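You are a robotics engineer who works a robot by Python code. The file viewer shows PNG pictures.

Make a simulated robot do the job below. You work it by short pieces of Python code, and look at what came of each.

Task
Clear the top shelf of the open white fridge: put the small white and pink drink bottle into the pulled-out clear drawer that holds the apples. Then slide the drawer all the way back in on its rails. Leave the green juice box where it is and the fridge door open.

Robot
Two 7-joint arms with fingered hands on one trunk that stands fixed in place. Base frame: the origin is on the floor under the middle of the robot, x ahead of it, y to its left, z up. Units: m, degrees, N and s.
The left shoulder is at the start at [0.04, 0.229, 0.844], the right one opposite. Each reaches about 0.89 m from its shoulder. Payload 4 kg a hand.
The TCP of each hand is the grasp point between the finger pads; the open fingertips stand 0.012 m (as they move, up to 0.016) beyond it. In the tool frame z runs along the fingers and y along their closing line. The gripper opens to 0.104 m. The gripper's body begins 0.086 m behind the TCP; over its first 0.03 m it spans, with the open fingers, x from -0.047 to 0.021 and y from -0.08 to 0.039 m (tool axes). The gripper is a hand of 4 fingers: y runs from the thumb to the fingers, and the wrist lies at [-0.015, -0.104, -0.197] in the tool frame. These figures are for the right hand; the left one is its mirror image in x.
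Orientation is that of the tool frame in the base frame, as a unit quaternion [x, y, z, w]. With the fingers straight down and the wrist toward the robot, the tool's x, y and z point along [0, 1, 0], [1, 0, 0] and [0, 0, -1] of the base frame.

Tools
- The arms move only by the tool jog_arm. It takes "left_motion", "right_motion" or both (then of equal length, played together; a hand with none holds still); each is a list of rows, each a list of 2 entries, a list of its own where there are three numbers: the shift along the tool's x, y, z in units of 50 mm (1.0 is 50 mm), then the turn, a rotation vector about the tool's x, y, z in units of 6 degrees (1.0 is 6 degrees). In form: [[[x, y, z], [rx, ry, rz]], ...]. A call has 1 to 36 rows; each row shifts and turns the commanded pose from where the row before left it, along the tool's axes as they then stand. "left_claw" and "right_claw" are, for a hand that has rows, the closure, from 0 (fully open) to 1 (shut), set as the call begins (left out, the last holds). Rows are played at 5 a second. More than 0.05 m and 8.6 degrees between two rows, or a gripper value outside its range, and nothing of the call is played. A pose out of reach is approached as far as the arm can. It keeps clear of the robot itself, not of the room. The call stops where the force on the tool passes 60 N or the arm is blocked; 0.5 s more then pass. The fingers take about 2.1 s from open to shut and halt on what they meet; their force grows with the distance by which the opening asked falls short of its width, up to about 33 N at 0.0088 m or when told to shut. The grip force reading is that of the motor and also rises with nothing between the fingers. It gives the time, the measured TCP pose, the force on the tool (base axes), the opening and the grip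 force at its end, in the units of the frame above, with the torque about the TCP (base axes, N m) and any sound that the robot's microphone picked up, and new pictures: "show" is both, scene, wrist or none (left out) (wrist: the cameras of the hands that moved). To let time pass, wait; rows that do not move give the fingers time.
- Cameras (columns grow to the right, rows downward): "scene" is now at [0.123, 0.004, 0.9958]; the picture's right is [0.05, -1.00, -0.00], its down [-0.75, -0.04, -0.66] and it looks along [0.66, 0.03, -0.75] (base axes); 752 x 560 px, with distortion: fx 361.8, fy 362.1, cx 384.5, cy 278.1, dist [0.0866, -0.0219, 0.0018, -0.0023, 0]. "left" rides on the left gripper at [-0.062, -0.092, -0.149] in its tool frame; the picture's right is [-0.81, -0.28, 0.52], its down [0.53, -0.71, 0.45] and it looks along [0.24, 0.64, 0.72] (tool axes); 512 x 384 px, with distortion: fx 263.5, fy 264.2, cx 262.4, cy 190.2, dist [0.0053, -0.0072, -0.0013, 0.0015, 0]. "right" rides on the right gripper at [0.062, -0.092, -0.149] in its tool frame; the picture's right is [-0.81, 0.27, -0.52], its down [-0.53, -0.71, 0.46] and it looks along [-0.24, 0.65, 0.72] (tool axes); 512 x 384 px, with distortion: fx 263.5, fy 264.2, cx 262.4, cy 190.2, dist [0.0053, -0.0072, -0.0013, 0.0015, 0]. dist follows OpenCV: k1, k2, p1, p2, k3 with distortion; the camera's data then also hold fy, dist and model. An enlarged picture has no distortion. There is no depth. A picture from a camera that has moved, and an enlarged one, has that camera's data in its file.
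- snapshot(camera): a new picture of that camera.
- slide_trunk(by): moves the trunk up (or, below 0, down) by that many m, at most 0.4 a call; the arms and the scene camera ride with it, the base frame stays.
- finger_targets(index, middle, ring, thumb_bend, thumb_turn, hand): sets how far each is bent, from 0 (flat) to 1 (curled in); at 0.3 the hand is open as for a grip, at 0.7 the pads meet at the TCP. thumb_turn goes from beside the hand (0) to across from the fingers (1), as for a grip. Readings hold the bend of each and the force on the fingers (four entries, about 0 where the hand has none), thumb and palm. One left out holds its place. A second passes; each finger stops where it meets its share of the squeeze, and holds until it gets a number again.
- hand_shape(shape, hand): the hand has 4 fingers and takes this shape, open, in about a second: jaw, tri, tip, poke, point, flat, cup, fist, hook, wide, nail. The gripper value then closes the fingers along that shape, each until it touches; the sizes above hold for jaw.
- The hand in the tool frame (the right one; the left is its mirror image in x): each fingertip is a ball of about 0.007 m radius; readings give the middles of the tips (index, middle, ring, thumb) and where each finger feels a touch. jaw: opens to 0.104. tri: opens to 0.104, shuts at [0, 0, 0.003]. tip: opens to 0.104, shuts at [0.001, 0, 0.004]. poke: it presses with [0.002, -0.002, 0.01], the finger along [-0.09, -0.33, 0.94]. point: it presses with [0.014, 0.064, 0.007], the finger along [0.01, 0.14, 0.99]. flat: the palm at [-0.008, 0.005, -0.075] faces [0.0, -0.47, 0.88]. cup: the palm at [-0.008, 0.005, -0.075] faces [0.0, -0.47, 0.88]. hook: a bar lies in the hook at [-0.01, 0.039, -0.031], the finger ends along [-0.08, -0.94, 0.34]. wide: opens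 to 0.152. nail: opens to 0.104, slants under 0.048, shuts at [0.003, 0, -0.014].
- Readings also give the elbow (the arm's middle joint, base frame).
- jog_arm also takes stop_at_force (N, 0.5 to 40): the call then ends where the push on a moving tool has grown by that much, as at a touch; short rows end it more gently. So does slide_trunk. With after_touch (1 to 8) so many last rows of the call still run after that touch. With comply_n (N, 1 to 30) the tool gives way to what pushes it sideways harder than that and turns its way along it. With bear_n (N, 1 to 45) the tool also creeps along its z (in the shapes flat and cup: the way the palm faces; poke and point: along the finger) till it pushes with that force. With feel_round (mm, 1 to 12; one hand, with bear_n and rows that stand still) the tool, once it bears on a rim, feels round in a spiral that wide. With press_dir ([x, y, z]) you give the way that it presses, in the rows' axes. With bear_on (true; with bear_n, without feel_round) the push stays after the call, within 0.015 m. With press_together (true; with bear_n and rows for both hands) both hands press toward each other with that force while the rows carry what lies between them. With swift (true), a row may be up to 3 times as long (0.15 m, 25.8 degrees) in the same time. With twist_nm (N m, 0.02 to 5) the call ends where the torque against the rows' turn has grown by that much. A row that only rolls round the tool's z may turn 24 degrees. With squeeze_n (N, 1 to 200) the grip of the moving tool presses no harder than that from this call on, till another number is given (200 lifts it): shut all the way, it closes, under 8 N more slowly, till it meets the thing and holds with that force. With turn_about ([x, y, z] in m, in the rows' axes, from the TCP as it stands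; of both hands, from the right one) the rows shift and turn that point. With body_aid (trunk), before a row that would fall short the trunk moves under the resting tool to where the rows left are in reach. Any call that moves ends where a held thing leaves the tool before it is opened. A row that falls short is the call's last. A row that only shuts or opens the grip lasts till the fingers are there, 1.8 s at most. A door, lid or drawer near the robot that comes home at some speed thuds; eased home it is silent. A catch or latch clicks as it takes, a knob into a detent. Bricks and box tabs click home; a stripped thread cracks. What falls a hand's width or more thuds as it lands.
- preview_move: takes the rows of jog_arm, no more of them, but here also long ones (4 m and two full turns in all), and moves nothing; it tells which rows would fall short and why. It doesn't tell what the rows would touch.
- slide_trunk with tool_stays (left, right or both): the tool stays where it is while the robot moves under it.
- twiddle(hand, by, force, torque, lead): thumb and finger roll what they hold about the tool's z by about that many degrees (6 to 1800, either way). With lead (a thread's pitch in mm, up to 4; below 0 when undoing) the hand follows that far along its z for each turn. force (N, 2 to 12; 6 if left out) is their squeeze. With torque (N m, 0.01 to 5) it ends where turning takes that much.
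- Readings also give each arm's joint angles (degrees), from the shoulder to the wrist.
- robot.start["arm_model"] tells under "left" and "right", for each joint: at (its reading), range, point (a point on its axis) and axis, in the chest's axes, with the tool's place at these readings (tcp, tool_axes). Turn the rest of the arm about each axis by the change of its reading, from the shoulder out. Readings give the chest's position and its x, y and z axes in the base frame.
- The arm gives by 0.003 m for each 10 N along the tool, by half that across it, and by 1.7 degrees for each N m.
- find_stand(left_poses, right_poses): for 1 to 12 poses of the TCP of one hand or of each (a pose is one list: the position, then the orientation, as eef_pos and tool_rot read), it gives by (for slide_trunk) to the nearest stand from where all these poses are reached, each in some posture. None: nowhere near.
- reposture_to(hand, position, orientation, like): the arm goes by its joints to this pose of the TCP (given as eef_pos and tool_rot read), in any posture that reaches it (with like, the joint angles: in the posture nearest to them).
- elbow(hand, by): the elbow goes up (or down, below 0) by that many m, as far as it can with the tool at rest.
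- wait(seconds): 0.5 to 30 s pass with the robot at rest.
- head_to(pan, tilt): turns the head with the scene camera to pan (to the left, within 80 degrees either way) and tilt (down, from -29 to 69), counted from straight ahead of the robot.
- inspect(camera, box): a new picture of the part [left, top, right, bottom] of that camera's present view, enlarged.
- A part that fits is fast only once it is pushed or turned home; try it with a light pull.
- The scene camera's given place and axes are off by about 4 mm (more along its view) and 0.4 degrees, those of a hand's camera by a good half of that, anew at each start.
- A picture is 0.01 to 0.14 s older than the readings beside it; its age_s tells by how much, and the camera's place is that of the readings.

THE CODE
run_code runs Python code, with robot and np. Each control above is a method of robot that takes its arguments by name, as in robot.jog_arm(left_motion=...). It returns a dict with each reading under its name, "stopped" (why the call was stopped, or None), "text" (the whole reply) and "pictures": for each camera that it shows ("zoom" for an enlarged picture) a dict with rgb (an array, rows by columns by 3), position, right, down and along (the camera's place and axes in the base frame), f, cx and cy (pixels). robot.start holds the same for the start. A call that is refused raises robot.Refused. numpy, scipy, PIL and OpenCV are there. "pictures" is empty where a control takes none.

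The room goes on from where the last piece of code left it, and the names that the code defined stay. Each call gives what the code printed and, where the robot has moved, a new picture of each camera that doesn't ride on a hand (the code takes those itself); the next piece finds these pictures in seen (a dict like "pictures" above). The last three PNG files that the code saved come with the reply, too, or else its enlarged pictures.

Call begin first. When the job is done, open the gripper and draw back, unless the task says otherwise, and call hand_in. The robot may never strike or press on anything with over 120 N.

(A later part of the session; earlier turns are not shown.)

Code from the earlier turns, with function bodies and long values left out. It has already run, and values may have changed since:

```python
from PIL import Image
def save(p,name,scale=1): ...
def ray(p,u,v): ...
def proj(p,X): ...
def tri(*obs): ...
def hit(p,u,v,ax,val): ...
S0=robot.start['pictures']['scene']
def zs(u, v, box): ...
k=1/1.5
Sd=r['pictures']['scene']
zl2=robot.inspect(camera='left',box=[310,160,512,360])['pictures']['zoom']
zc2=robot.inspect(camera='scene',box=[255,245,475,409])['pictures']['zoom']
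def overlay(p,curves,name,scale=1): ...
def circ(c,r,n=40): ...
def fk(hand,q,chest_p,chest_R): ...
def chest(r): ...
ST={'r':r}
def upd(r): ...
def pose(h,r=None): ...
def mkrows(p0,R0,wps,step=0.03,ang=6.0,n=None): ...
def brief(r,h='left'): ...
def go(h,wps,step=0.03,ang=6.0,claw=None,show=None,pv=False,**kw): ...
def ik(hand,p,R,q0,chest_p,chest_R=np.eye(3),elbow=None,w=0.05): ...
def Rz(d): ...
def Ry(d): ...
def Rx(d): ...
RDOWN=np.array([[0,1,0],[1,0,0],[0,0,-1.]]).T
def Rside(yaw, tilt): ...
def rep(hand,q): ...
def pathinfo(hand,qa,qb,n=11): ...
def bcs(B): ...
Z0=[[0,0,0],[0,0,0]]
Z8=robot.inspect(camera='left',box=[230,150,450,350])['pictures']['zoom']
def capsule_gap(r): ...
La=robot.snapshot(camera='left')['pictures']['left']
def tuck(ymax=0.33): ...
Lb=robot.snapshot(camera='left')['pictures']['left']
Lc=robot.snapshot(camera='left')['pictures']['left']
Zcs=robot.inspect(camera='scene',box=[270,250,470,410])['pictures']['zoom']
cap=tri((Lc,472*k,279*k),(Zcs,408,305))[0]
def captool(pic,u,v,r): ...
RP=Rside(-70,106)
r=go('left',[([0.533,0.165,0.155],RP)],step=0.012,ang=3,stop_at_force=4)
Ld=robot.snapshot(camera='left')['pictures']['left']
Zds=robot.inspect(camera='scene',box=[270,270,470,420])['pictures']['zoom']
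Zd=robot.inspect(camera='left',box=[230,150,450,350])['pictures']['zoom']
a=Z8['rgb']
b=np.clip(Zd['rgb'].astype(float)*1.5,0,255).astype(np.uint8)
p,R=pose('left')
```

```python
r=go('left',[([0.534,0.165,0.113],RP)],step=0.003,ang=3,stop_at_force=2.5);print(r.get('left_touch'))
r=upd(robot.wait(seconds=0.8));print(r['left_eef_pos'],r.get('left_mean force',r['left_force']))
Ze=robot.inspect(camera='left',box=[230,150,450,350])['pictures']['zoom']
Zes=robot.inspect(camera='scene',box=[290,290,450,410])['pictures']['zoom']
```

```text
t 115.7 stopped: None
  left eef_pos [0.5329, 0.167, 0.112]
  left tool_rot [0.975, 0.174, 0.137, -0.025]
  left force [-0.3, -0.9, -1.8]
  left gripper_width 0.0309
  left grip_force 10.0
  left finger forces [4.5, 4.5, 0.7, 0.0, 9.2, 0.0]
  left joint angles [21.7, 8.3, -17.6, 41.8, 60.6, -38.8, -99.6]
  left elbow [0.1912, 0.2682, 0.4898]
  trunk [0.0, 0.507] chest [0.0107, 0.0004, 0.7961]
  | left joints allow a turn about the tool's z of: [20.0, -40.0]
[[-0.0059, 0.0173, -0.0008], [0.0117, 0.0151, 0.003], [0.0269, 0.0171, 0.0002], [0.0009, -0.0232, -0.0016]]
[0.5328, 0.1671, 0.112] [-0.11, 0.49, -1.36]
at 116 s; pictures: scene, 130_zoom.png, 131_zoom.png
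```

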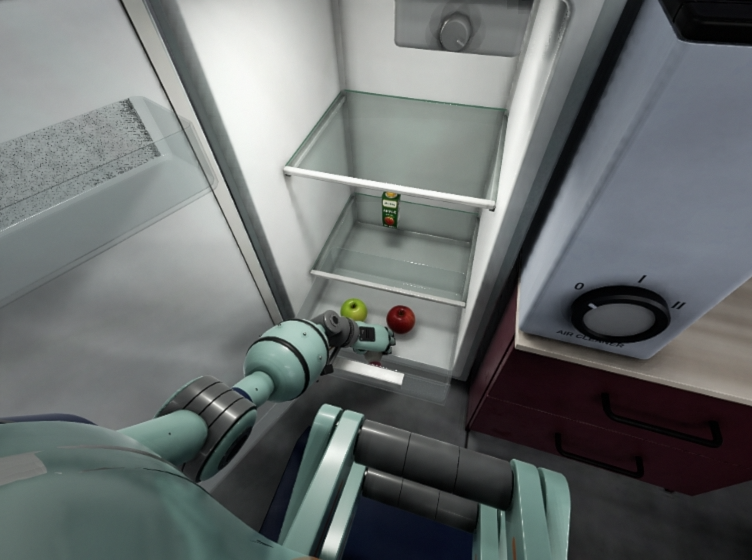

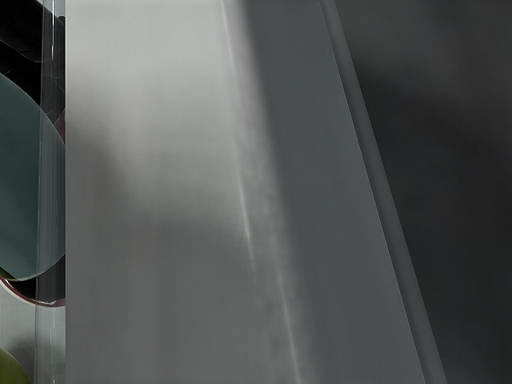

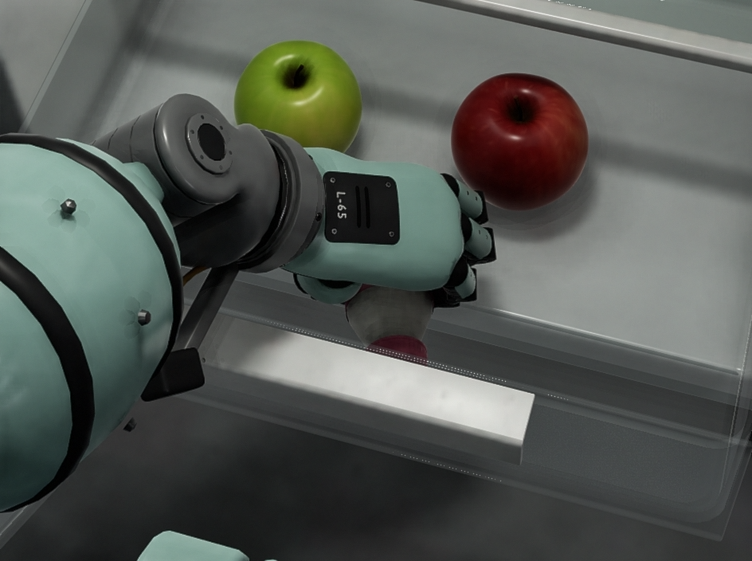

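```python
r=go('left',[([0.534,0.166,0.097],RP)],step=0.002,ang=3,stop_at_force=2.5);print(r.get('left_touch'))
r=upd(robot.wait(seconds=0.8));print(r['left_eef_pos'],r.get('left_mean force',r['left_force']),r['left_torque'])
Le=robot.snapshot(camera='left')['pictures']['left'];save(Le,'b.png',1.5)
Zes=robot.inspect(camera='scene',box=[290,290,450,410])['pictures']['zoom'];save(Zes,'c.png')
```

```text
t 118.9 stopped: stopped in row 8 (left hand): the force on the tool changed by as much as was asked; the commanded pose now lies on the row's line, as far along as the tool got
  left eef_pos [0.5349, 0.1656, 0.0989]
  left tool_rot [0.976, 0.17, 0.137, -0.021]
  left force [0.2, 0.0, 0.0]
  left gripper_width 0.0293
  left grip_force 10.5
  left finger forces [4.7, 3.9, 0.6, 0.0, 8.5, 0.0]
  left joint angles [25.0, 6.4, -15.6, 32.5, 65.7, -37.4, -109.1]
  left elbow [0.2123, 0.2593, 0.4996]
  trunk [0.0, 0.507] chest [0.0107, 0.0004, 0.7961]
  | left joints allow a turn about the tool's z of: [0.0, -40.0]
  | stopped in row 8 (left hand): the force on the tool changed by as much as was asked; the commanded pose now lies on the row's line, as far along as the tool got
[[-0.0065, 0.0162, -0.0006], [0.0113, 0.0141, 0.0018], [0.0279, 0.0158, -0.002], [0.0008, -0.0233, -0.0018]]
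[0.5351, 0.1656, 0.0991] [-0.3, -0.43, -0.72] [-0.01, -0.05, 0.01]
at 120 s; pictures: scene, b.png, c.png
```

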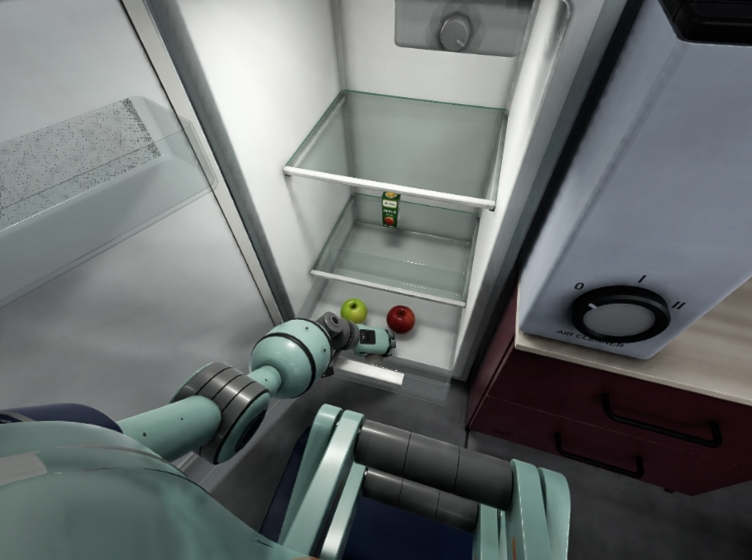

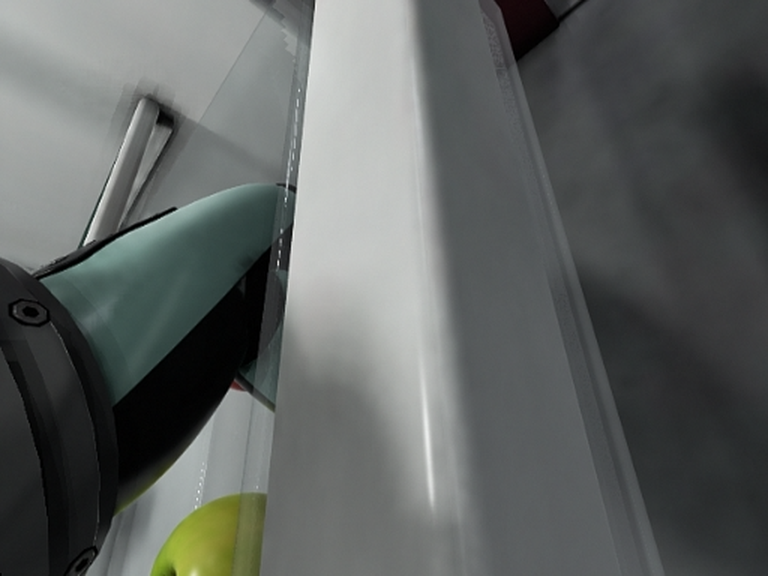

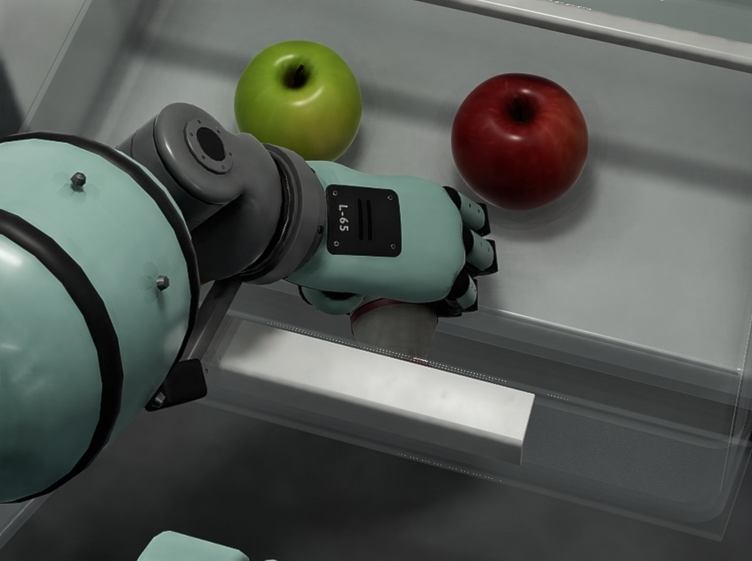

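```python
p,R=pose('left')
r=go('left',[(p+[0,0,-0.003],R)],step=0.001,ang=3,stop_at_force=2.5);print(r.get('left_touch'))
r=upd(robot.wait(seconds=1.2));print(r['left_eef_pos'],r.get('left_mean force',r['left_force']),r['left_torque'],r['left_finger forces'])
Zes=robot.inspect(camera='scene',box=[310,310,430,400])['pictures']['zoom']
```

```text
t 121.1 stopped: stopped in row 4 (left hand): the force on the tool changed by as much as was asked; the commanded pose now lies on the row's line, as far along as the tool got
  left eef_pos [0.535, 0.1657, 0.0987]
  left tool_rot [0.976, 0.17, 0.137, -0.021]
  left force [-0.8, -0.9, -0.4]
  left gripper_width 0.0298
  left grip_force 9.9
  left finger forces [5.3, 3.9, 0.5, 0.0, 9.0, 0.0]
  left joint angles [25.1, 6.3, -15.5, 32.3, 65.8, -37.4, -109.3]
  left elbow [0.2115, 0.2589, 0.4986]
  trunk [0.0, 0.507] chest [0.0107, 0.0004, 0.7961]
  | left joints allow a turn about the tool's z of: [0.0, -40.0]
  | stopped in row 4 (left hand): the force on the tool changed by as much as was asked; the commanded pose now lies on the row's line, as far along as the tool got
[[-0.0054, 0.016, 0.0001], [0.0114, 0.0145, 0.0019], [0.0282, 0.015, -0.0013], [0.0007, -0.0217, -0.0015]]
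[0.5352, 0.1657, 0.0988] [-0.32, 0.28, -0.7] [0.02, 0.0, 0.03] [5.0, 3.9, 0.4, 0.0, 8.9, 0.0]
at 122 s; pictures: scene, 140_zoom.png
```

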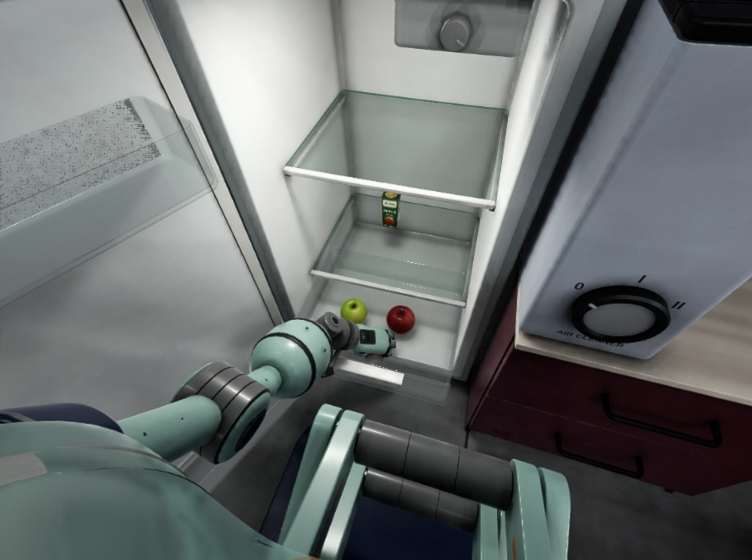

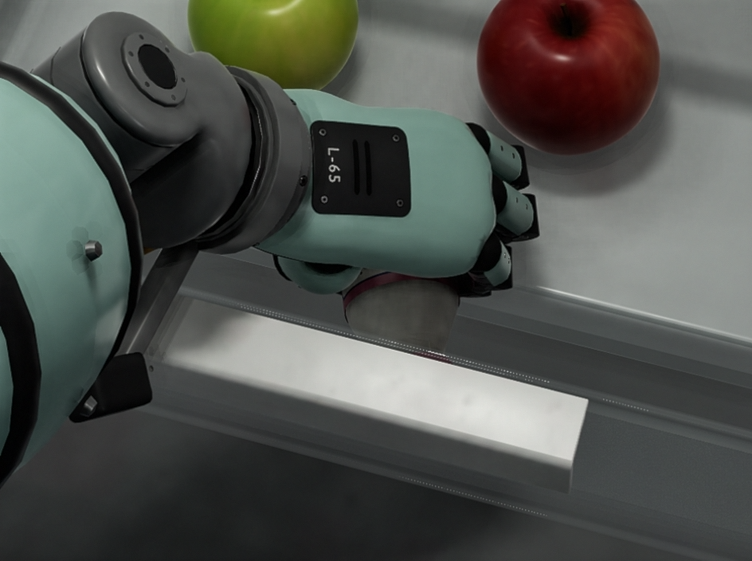

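```python
r=upd(robot.jog_arm(left_motion=[Z0]*5,left_claw=0.55));brief(r)
r=upd(robot.jog_arm(left_motion=[Z0]*5,left_claw=0.38));brief(r);print(r.get('left_touch'),r['left_fingertips'])
Zfs=robot.inspect(camera='scene',box=[310,310,430,400])['pictures']['zoom']
if max(r['left_finger forces'])<1.0:
    p,R=pose('left')
    r=go('left',[(p+[0,0,0.05],R)],step=0.008,stop_at_force=4)
    Zgs=robot.inspect(camera='scene',box=[310,310,430,400])['pictures']['zoom']
```

```text
t 124.4 stopped: None
  left eef_pos [0.5352, 0.1657, 0.0989]
  left tool_rot [0.976, 0.17, 0.136, -0.02]
  left force [-0.5, 0.4, 0.5]
  left gripper_width 0.0476
  left grip_force 0.0
  left finger forces [0.0, 0.0, 0.0, 0.0, 0.2, 0.1]
  left joint angles [25.1, 6.3, -15.6, 32.3, 65.8, -37.4, -109.2]
  left elbow [0.2115, 0.2589, 0.4986]
  trunk [0.0, 0.507] chest [0.0107, 0.0004, 0.7961]
  | left joints allow a turn about the tool's z of: [0.0, -40.0]
t 126.0 stopped: None
  left eef_pos [0.5352, 0.1656, 0.099]
  left tool_rot [0.976, 0.17, 0.136, -0.02]
  left force [0.0, -0.5, 0.1]
  left gripper_width 0.0639
  left grip_force 0.1
  left finger forces [0.0, 0.1, 0.0, 0.1, 0.0, 0.0]
  left joint angles [25.1, 6.3, -15.6, 32.3, 65.8, -37.4, -109.2]
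  left elbow [0.2115, 0.2589, 0.4986]
  trunk [0.0, 0.507] chest [0.0107, 0.0004, 0.7961]
  | left joints allow a turn about the tool's z of: [0.0, -40.0]
None [[-0.0058, 0.0386, 0.0037], [0.0118, 0.0395, 0.0034], [0.0269, 0.04, -0.0005], [-0.0008, -0.0398, 0.0034]]
t 128.5 stopped: None
  left eef_pos [0.5331, 0.1656, 0.1474]
  left tool_rot [0.976, 0.17, 0.137, -0.021]
  left force [-0.4, 0.5, 0.0]
  left gripper_width 0.0639
  left grip_force 0.0
  left finger forces [0.1, 0.0, 0.0, 0.0, 0.0, 0.0]
  left joint angles [18.0, 11.4, -18.7, 55.2, 55.2, -43.8, -88.8]
  left elbow [0.1732, 0.2876, 0.4836]
  trunk [0.0, 0.507] chest [0.0107, 0.0004, 0.7961]
  | left joints allow a turn about the tool's z of: [40.0, -40.0]
at 129 s; pictures: scene, 144_zoom.png, 146_zoom.png
```

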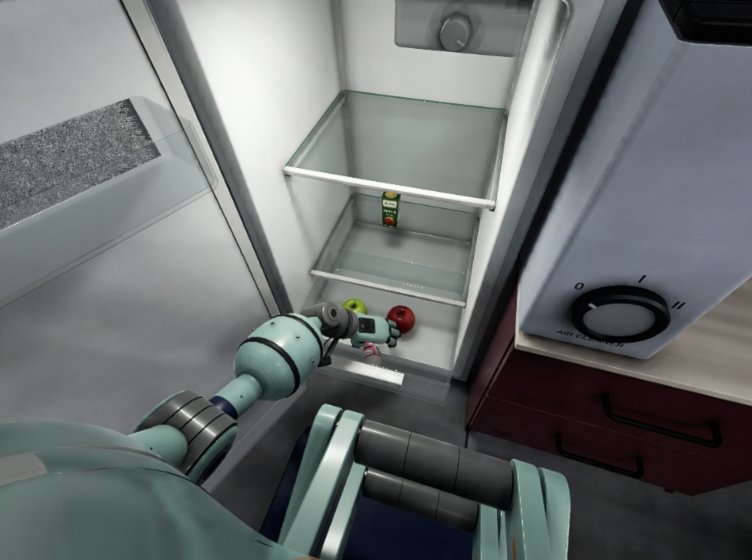

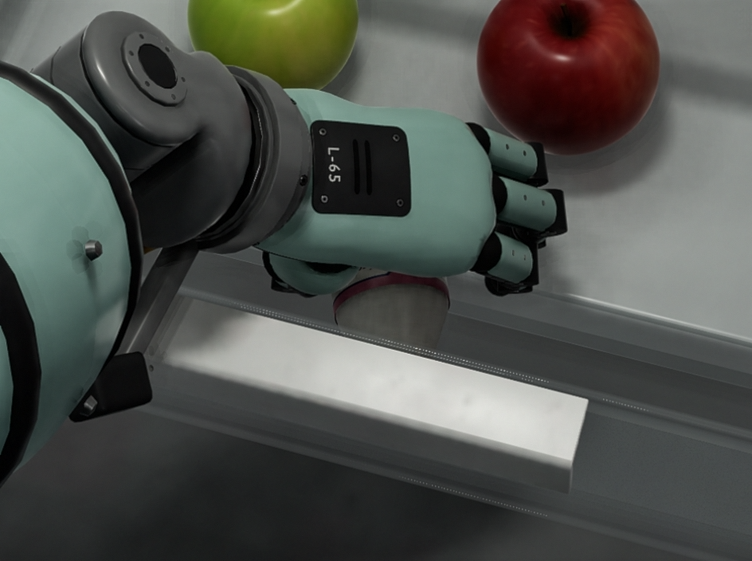

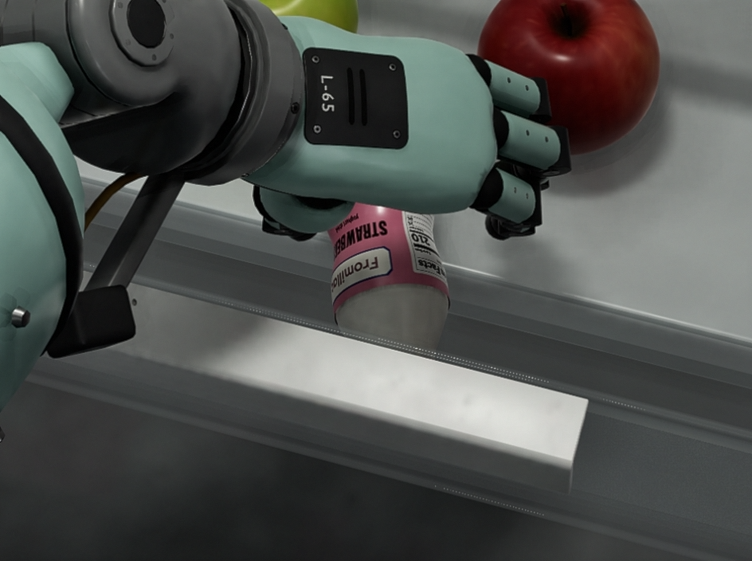

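```python
p,R=pose('left')
r=go('left',[([0.53,0.165,0.25],R)],step=0.015)
Lg=robot.snapshot(camera='left')['pictures']['left'];save(Lg,'a.png',1.5)
r=go('left',[([0.50,0.17,0.29],Rside(-35,97))],step=0.015,ang=3);print(capsule_gap(r))
r=tuck()
r=upd(robot.hand_shape(shape='flat',hand='left'));print(r['left_fingertips'],r['left_bend'])
Lh=robot.snapshot(camera='left')['pictures']['left'];save(Lh,'b.png',1.5)
print('handle',hit(Zgs,573,461,0,0.426),hit(Zgs,569,492,0,0.426),hit(Ld,568*k,97*k,0,0.426),hit(Ld,545*k,35*k,0,0.426))
print('drawer back top',hit(zc2,400,40,2,0.2),hit(zl2,190,60,2,0.2))
print('floor back',hit(zc2,400,112,2,0.078))
print('knee',tri((S0,277,455),(Sd,303,404),(zl2,470,357)))
```

```text
t 130.3 stopped: None
  left eef_pos [0.5326, 0.1638, 0.253]
  left tool_rot [0.976, 0.17, 0.137, -0.02]
  left force [-0.6, -0.9, -0.2]
  left gripper_width 0.0639
  left grip_force 0.1
  left finger forces [0.1, 0.0, 0.0, 0.0, 0.1, 0.0]
  left joint angles [13.4, 17.4, -18.7, 82.4, 46.4, -57.7, -68.2]
  left elbow [0.1433, 0.3229, 0.4799]
  trunk [0.0, 0.507] chest [0.0106, 0.0004, 0.7961]
  | left joints allow a turn about the tool's z of: [160.0, -40.0]
t 133.3 stopped: None
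  left eef_pos [0.4991, 0.1701, 0.2888]
  left tool_rot [0.884, 0.463, 0.054, -0.029]
  left force [-0.8, 0.3, 0.7]
  left gripper_width 0.0639
  left grip_force 0.0
  left finger forces [0.1, 0.1, 0.0, 0.1, 0.0, 0.1]
  left joint angles [4.7, 13.8, -14.3, 99.7, 20.8, -62.8, -21.7]
  left elbow [0.0974, 0.3056, 0.4673]
  trunk [0.0, 0.507] chest [0.0106, 0.0004, 0.7966]
  | left joints allow a turn about the tool's z of: [180.0, -20.0]
[0.105, 0.172, 0.139, 0.133]
[[-0.0107, 0.0913, -0.02], [0.0117, 0.1029, -0.0163], [0.0321, 0.0924, -0.0174], [-0.0468, 0.0524, -0.0458]] [0.04, 0.03, 0.06, 0.33, 0.08]
handle [0.426  0.0687 0.218 ] [0.426  0.0692 0.1917] [0.426  0.1053 0.1748] [0.426  0.0736 0.1765]
drawer back top [0.7781 0.1668 0.2   ] [0.7896 0.1883 0.2   ]
floor back [0.7948 0.1737 0.078 ]
knee (array([0.3016, 0.1731, 0.3823]), [0.0128, 0.0129, 0.0255])
at 134 s; pictures: scene, a.png, b.png
```

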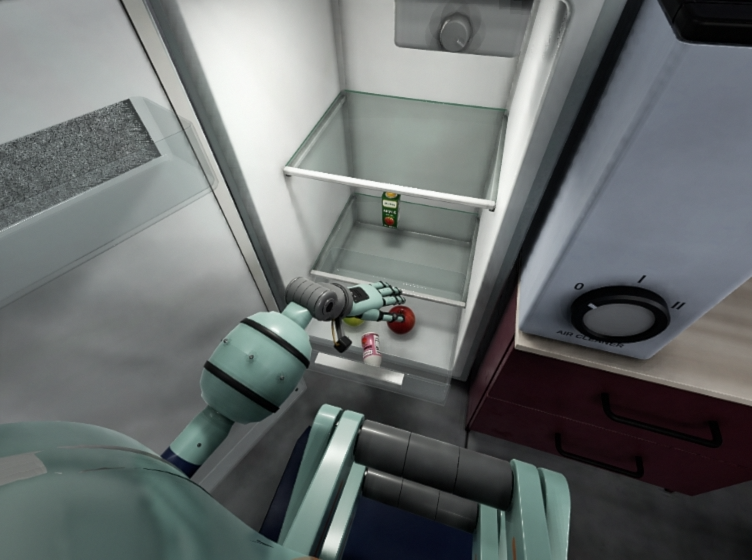

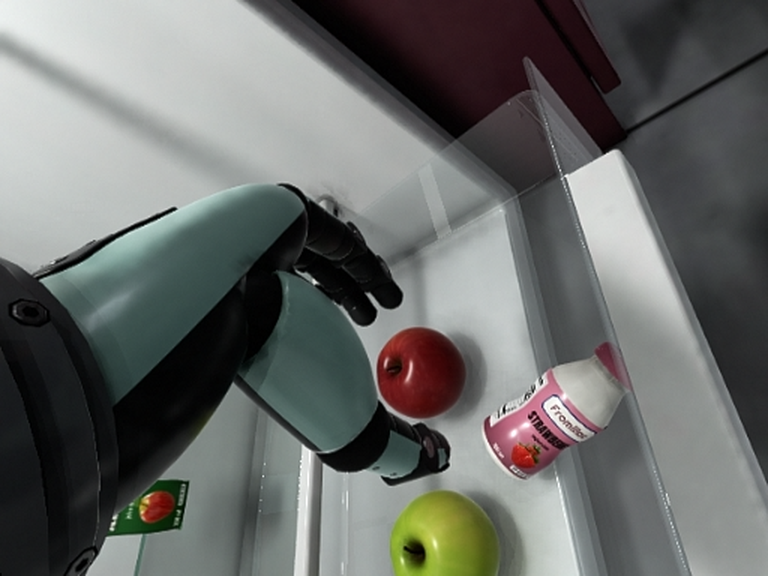

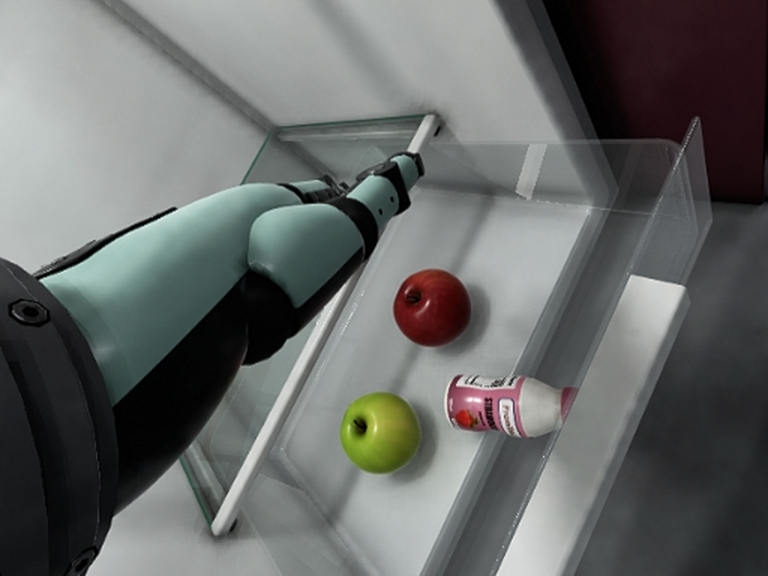

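```python
TIP=np.array([0.0117,0.1029,-0.0163])
def tp(tip,pitch,yaw):
    R=Rz(yaw)@Ry(pitch)@RDOWN;return (np.array(tip)-R@TIP,R)
for pitch,yaw,y in ((25,0,0.18),(25,-20,0.19),(35,-20,0.19),(30,-35,0.19),(15,-35,0.2)):
    p,R=tp([0.402,y,0.187],pitch,yaw)
    print(pitch,yaw,'wrist',(p+R@[0.015,-0.104,-0.197]).round(3),'cam',(p+R@[-0.062,-0.092,-0.149]).round(3))
    x=go('left',[tp([0.402,y,0.26],pitch,yaw),tp([0.402,y,0.187],pitch,yaw),tp([0.68,y,0.187],5,yaw)],pv=True,step=0.04,ang=8)
Ka=robot.head_to(pan=-15,tilt=65)['pictures']['scene'];save(Ka,'a.png')
r=upd(robot.head_to(pan=25,tilt=65));Kb=r['pictures']['scene']
```

```text
25 0 wrist [0.291 0.183 0.438] cam [0.281 0.106 0.39 ]
every row is in reach
left fingertips at the last pose, as now bent (base frame): [[0.669, 0.158, 0.191], [0.68, 0.18, 0.186], [0.669, 0.201, 0.189], [0.633, 0.122, 0.22]]
25 -20 wrist [0.299 0.231 0.438] cam [0.264 0.162 0.39 ]
every row is in reach
left fingertips at the last pose, as now bent (base frame): [[0.662, 0.173, 0.191], [0.68, 0.19, 0.186], [0.677, 0.214, 0.189], [0.616, 0.152, 0.22]]
35 -20 wrist [0.341 0.216 0.454] cam [0.298 0.149 0.407]
every row is in reach
left fingertips at the last pose, as now bent (base frame): [[0.662, 0.173, 0.191], [0.68, 0.19, 0.186], [0.677, 0.214, 0.189], [0.616, 0.152, 0.22]]
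30 -35 wrist [0.331 0.244 0.447] cam [0.276 0.188 0.399]
every row is in reach
left fingertips at the last pose, as now bent (base frame): [[0.658, 0.178, 0.191], [0.68, 0.19, 0.186], [0.683, 0.214, 0.189], [0.608, 0.17, 0.22]]
15 -35 wrist [0.278 0.291 0.415] cam [0.234 0.228 0.366]
every row is in reach
left fingertips at the last pose, as now bent (base frame): [[0.658, 0.188, 0.191], [0.68, 0.2, 0.187], [0.683, 0.223, 0.19], [0.608, 0.18, 0.221]]
at 137 s; pictures: scene, a.png
```

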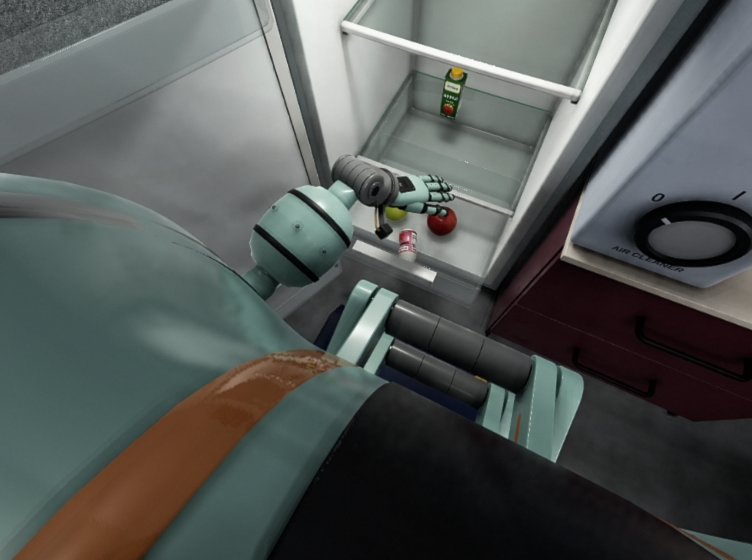

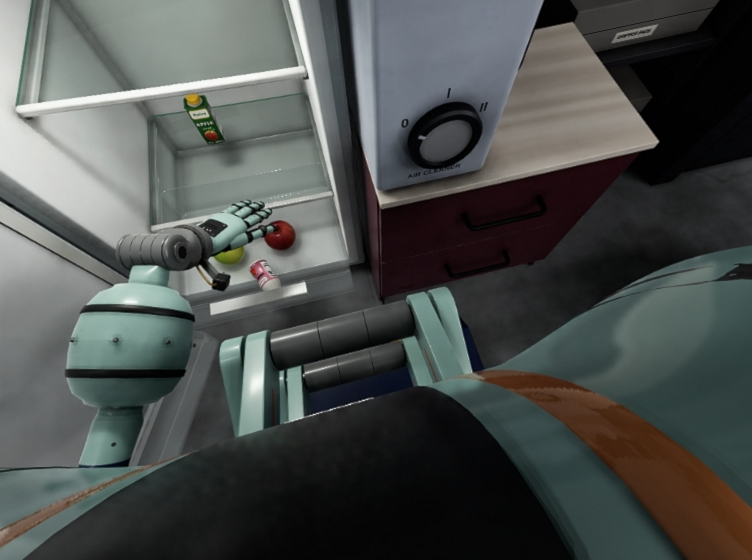

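```python
print('knee L',tri((Ka,223,343),(Kb,359,283)),'R',tri((Ka,449,290),(Kb,583,377)))
print('roller',tri((Ka,270,333),(Kb,398,299)),tri((Ka,407,300),(Kb,532,359)))
r=upd(robot.head_to(pan=15,tilt=55))
r=go('left',[tp([0.50,0.185,0.29],20,-25)],step=0.015,ang=3);print(capsule_gap(r))
r=tuck(0.35)
```

```text
knee L (array([0.252 , 0.1354, 0.5062]), [0.0016, 0.0016]) R (array([ 0.2448, -0.1349,  0.5243]), [0.0022, 0.0022])
roller (array([0.2468, 0.0797, 0.5188]), [0.0001, 0.0001]) (array([ 0.2444, -0.0833,  0.52  ]), [0.0002, 0.0002])
t 140.7 stopped: None
  left eef_pos [0.4025, 0.2173, 0.3079]
  left tool_rot [0.83, 0.53, -0.093, -0.147]
  left force [0.1, 0.2, 0.5]
  left gripper_width 0.0
  left grip_force 0.1
  left finger forces [0.0, 0.0, 0.1, 0.0, 0.0, 0.0]
  left joint angles [0.6, 16.2, -10.4, 111.3, 19.3, -90.5, -8.6]
  left elbow [0.0756, 0.3185, 0.4653]
  trunk [0.0, 0.507] chest [0.0106, 0.0004, 0.7965]
  | left joints allow a turn about the tool's z of: [190.0, -30.0]
[0.104, 0.172, 0.109, 0.086]
at 141 s; pictures: scene
```

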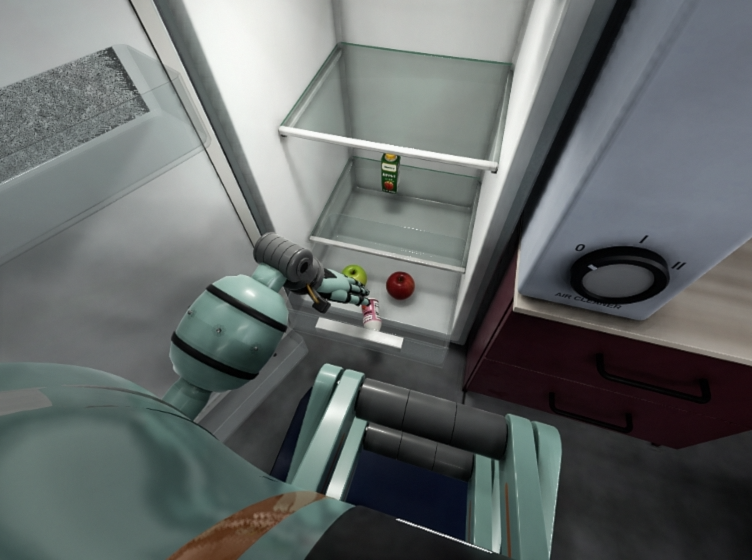

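```python
r=go('left',[tp([0.44,0.19,0.25],25,-25)],step=0.012,ang=3);print(capsule_gap(r))
r=tuck(0.36)
r=go('left',[tp([0.400,0.19,0.225],25,-25)],step=0.012,ang=3);print(capsule_gap(r))
r=go('left',[tp([0.400,0.19,0.187],25,-25)],step=0.008,ang=3,stop_at_force=4);print(capsule_gap(r))
def tips(r=None):
    r=r or ST['r'];p,R=pose('left',r);return (np.array(r['left_fingertips'])@R.T+p).round(4)
print(tips())
Li=robot.snapshot(camera='left')['pictures']['left'];save(Li,'b.png',1.5)
save(robot.inspect(camera='scene',box=[270,250,470,400])['pictures']['zoom'],'c.png')
```

```text
t 142.7 stopped: None
  left eef_pos [0.3437, 0.2221, 0.2813]
  left tool_rot [0.823, 0.525, -0.115, -0.184]
  left force [0.2, 0.3, 0.1]
  left gripper_width 0.0
  left grip_force 0.1
  left finger forces [0.0, 0.0, 0.1, 0.0, 0.1, 0.0]
  left joint angles [-6.6, 17.4, -11.5, 113.9, 17.1, -90.5, -7.2]
  left elbow [0.0322, 0.3279, 0.467]
  trunk [0.0, 0.507] chest [0.0105, 0.0004, 0.7965]
  | left joints allow a turn about the tool's z of: [200.0, -20.0]
[0.107, 0.173, 0.13, 0.116]
t 144.1 stopped: None
  left eef_pos [0.305, 0.2213, 0.2521]
  left tool_rot [0.824, 0.524, -0.114, -0.183]
  left force [0.4, 0.8, -0.4]
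  left gripper_width 0.0
  left grip_force 0.1
  left finger forces [0.0, 0.0, 0.0, 0.0, 0.0, 0.1]
  left joint angles [-13.8, 17.4, -11.3, 115.1, 15.1, -84.8, -7.6]
  left elbow [-0.0122, 0.3261, 0.4697]
  trunk [0.0, 0.507] chest [0.0104, 0.0004, 0.7962]
  | left joints allow a turn about the tool's z of: [200.0, -20.0]
[0.115, 0.181, 0.155, 0.149]
t 145.9 stopped: None
  left eef_pos [0.304, 0.2217, 0.2161]
  left tool_rot [0.824, 0.524, -0.117, -0.181]
  left force [0.7, -0.5, 0.4]
  left gripper_width 0.0
  left grip_force 0.0
  left finger forces [0.1, 0.0, 0.0, 0.1, 0.0, 0.1]
  left joint angles [-13.9, 16.8, -12.0, 108.4, 14.9, -78.3, -8.9]
  left elbow [-0.0112, 0.3239, 0.4659]
  trunk [0.0, 0.507] chest [0.0105, 0.0004, 0.7962]
  | left joints allow a turn about the tool's z of: [190.0, -20.0]
[0.116, 0.185, 0.176, 0.182]
[[0.3882 0.1694 0.1964]
 [0.4031 0.1862 0.1892]
 [0.4077 0.2094 0.1967]
 [0.3504 0.1542 0.2352]]
at 146 s; pictures: scene, b.png, c.png
```

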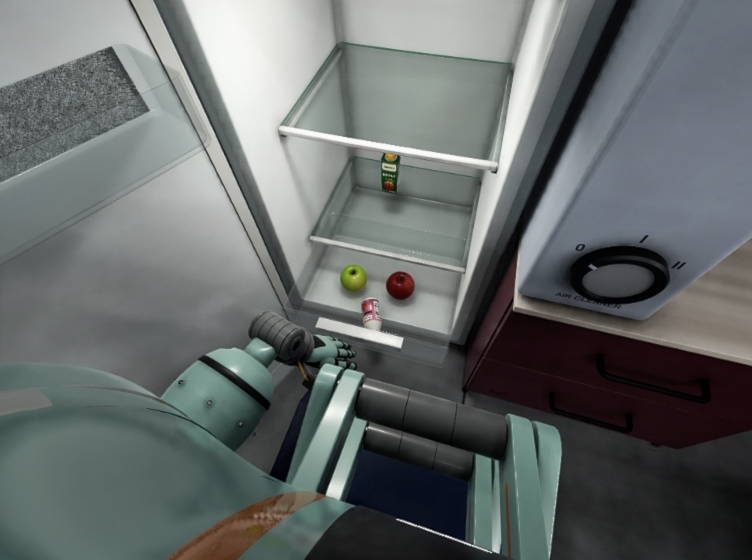

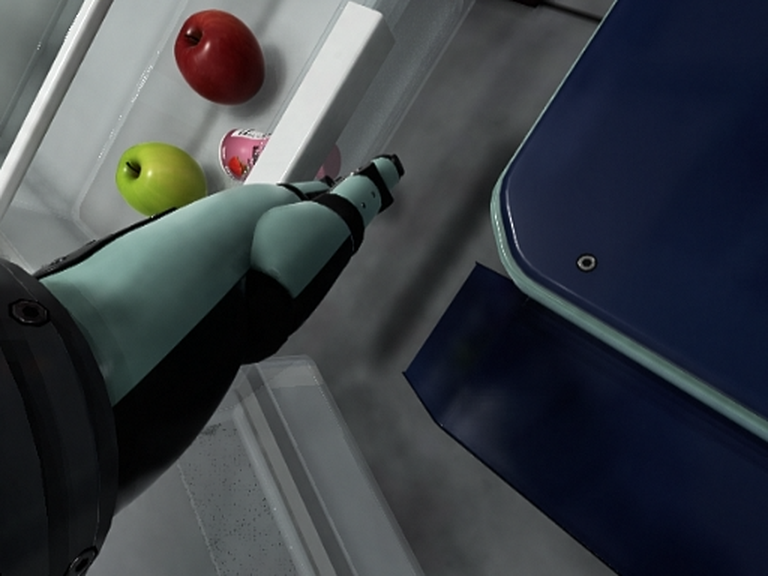

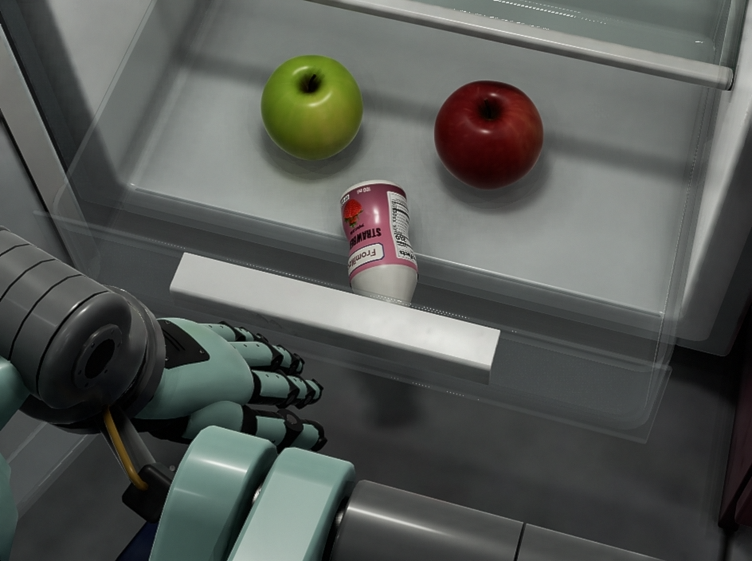

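```python
print('top',tri((Li,383*k,16*k),(Lh,686*k,287*k),(Lg,620*k,150*k)),'bottom',tri((Li,394*k,40*k),(Lh,690*k,305*k)))
r=go('left',[tp([0.403,0.187,0.185],25,-15)],step=0.004,ang=2);print(tips())
r=go('left',[tp([0.46,0.185,0.185],24,-15)],step=0.005,ang=2,stop_at_force=15);print(tips(),r.get('left_touch'))
Lj=robot.snapshot(camera='left')['pictures']['left'];save(Lj,'b.png',1.5)
save(robot.inspect(camera='scene',box=[270,230,470,380])['pictures']['zoom'],'c.png')
```

```text
top (array([0.4262, 0.0731, 0.1967]), [0.0009, 0.0016, 0.0013]) bottom (array([0.4233, 0.0761, 0.1826]), [0.0001, 0.0001])
t 147.5 stopped: None
  left eef_pos [0.3016, 0.2012, 0.2158]
  left tool_rot [0.773, 0.595, -0.136, -0.174]
  left force [-0.2, -0.1, 0.6]
  left gripper_width 0.0
  left grip_force 0.1
  left finger forces [0.0, 0.0, 0.0, 0.0, 0.0, 0.1]
  left joint angles [-14.3, 12.9, -12.4, 108.5, 8.8, -79.4, 0.8]
  left elbow [-0.0172, 0.3006, 0.4603]
  trunk [0.0, 0.507] chest [0.0105, 0.0004, 0.7961]
  | left joints allow a turn about the tool's z of: [200.0, 0.0]
[[0.3936 0.1648 0.195 ]
 [0.4052 0.184  0.1877]
 [0.4056 0.2076 0.1953]
 [0.3595 0.143  0.2341]]
t 150.4 stopped: None
  left eef_pos [0.3586, 0.2002, 0.2092]
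  left tool_rot [0.775, 0.595, -0.13, -0.168]
  left force [-5.5, 1.1, -0.8]
  left gripper_width 0.0
  left grip_force 0.0
  left finger forces [0.0, 3.9, 1.1, 0.1, 0.0, 0.0]
  left joint angles [-5.7, 11.6, -12.7, 99.9, 10.2, -78.4, -0.6]
  left elbow [0.0373, 0.2916, 0.4557]
  trunk [0.0, 0.507] chest [0.0105, 0.0004, 0.7961]
  | left joints allow a turn about the tool's z of: [140.0, -10.0]
[[0.4508 0.1634 0.1901]
 [0.4655 0.183  0.185 ]
 [0.4648 0.2053 0.1934]
 [0.4165 0.1413 0.2283]] [None, [0.0151, 0.1128, -0.026], [0.0368, 0.1055, -0.0303], None]
at 151 s; pictures: scene, b.png, c.png
```

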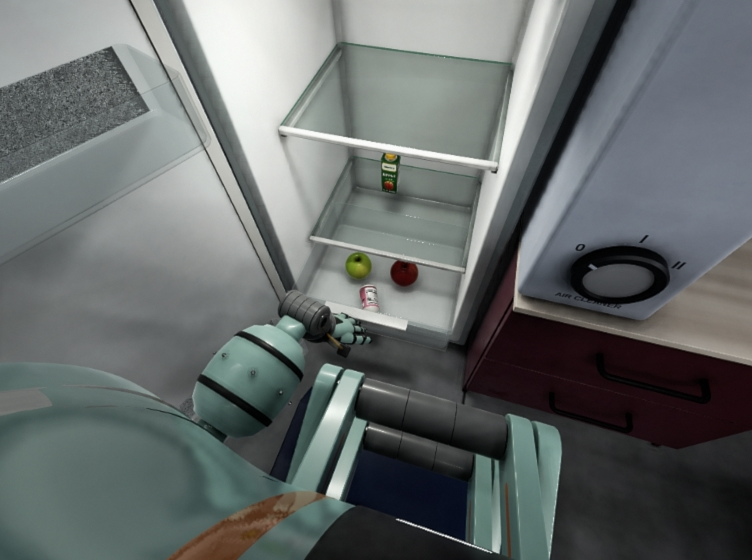

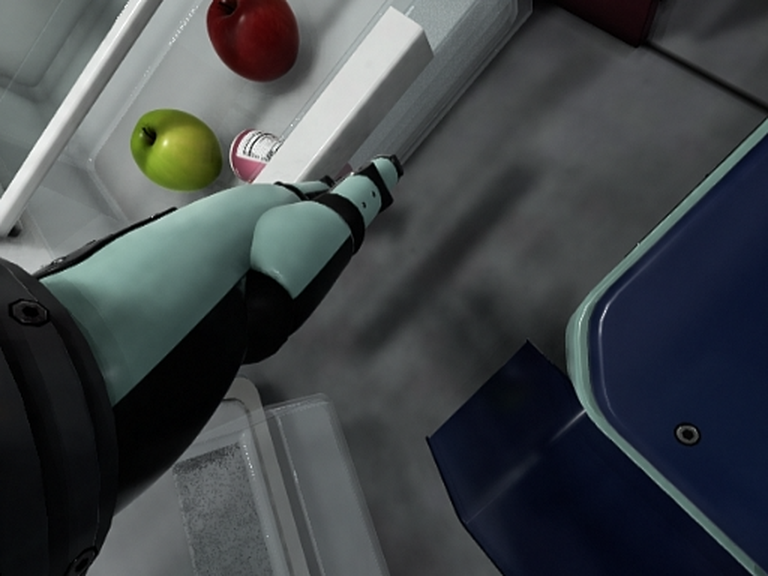

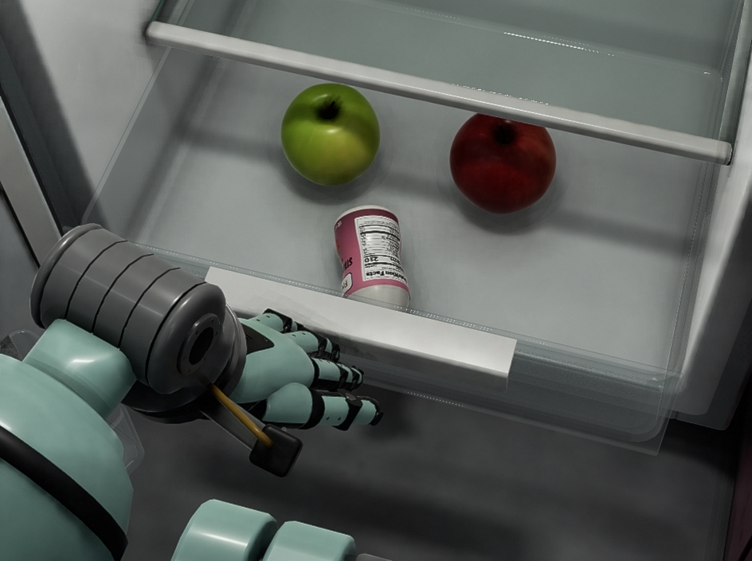

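```python
r=go('left',[tp([0.575,0.183,0.186],12,-12)],step=0.005,ang=2,stop_at_force=10);print(tips(),r.get('left_touch'),capsule_gap(r))
Lk=robot.snapshot(camera='left')['pictures']['left'];save(Lk,'b.png',1.5)
save(robot.inspect(camera='scene',box=[280,190,480,340])['pictures']['zoom'],'c.png')
```

```text
t 155.7 stopped: None
  left eef_pos [0.4704, 0.1931, 0.1944]
  left tool_rot [0.776, 0.623, -0.061, -0.077]
  left force [-3.4, -0.7, -0.5]
  left gripper_width 0.0
  left grip_force 0.0
  left finger forces [0.0, 3.2, 0.2, 0.0, 0.0, 0.1]
  left joint angles [6.1, 13.6, -18.1, 84.3, 12.8, -59.8, 4.3]
  left elbow [0.1055, 0.3016, 0.4655]
  trunk [0.0, 0.507] chest [0.0107, -0.0009, 0.7952]
  | left joints allow a turn about the tool's z of: [90.0, -30.0]
[[0.5658 0.16   0.1983]
 [0.5756 0.1807 0.1911]
 [0.5759 0.2033 0.1986]
 [0.5246 0.138  0.2291]] [None, [0.0148, 0.112, -0.0157], [0.0377, 0.1049, -0.0239], None] [0.107, 0.174, 0.179, 0.207]
at 156 s; pictures: scene, b.png, c.png
```

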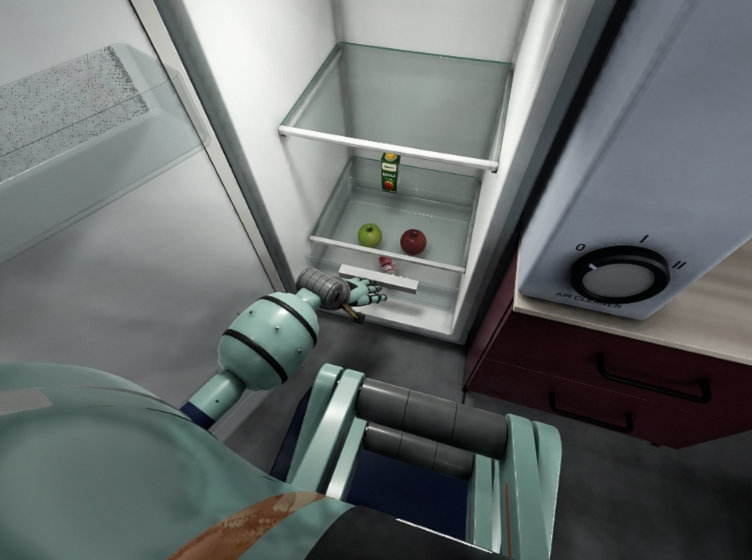

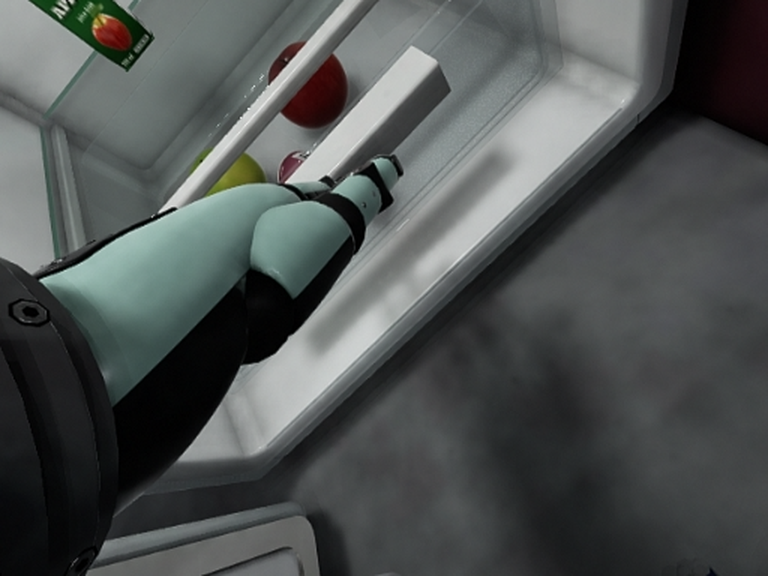

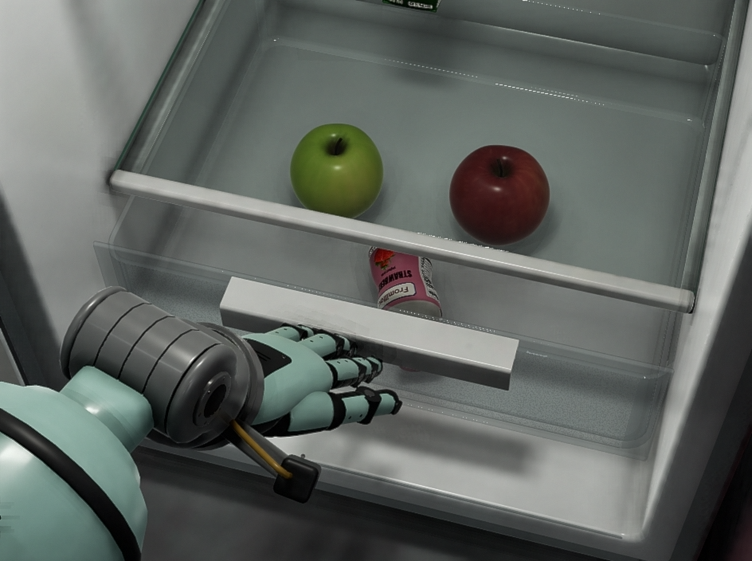

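```python
x=go('left',[tp([0.67,0.183,0.184],5,-10)],pv=True,step=0.003,ang=2)
r=go('left',[tp([0.67,0.183,0.184],5,-10)],step=0.003,ang=2,stop_at_force=8);print(tips(),r.get('left_touch'),capsule_gap(r))
Ll=robot.snapshot(camera='left')['pictures']['left'];save(Ll,'b.png',1.5)
save(robot.inspect(camera='scene',box=[290,170,490,320])['pictures']['zoom'],'c.png')
```

```text
every row is in reach
left fingertips at the last pose, as now bent (base frame): [[0.664, 0.161, 0.192], [0.676, 0.182, 0.186], [0.672, 0.204, 0.192], [0.622, 0.139, 0.218]]
t 163.3 stopped: stopped in row 17 (left hand): the force on the tool changed by as much as was asked; the commanded pose now lies on the row's line, as far along as the tool got
  left eef_pos [0.5125, 0.1901, 0.1833]
  left tool_rot [0.771, 0.633, -0.047, -0.057]
  left force [-7.1, -0.3, 0.4]
  left gripper_width 0.0
  left grip_force 0.1
  left finger forces [0.1, 6.7, 0.1, 0.1, 0.0, 0.0]
  left joint angles [12.2, 13.6, -21.5, 74.9, 13.7, -52.8, 6.6]
  left elbow [0.1393, 0.2997, 0.4717]
  trunk [0.0, 0.507] chest [0.0123, 0.0, 0.7962]
  | left joints allow a turn about the tool's z of: [70.0, -30.0]
  | heard: thud
  | stopped in row 17 (left hand): the force on the tool changed by as much as was asked; the commanded pose now lies on the row's line, as far along as the tool got
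[[0.6083 0.1592 0.1922]
 [0.6199 0.18   0.1853]
 [0.6168 0.2019 0.1926]
 [0.5662 0.1366 0.2212]] [None, [0.0145, 0.1125, -0.0182], None, None] [0.1, 0.163, 0.177, 0.225]
at 163 s; pictures: scene, b.png, c.png
```

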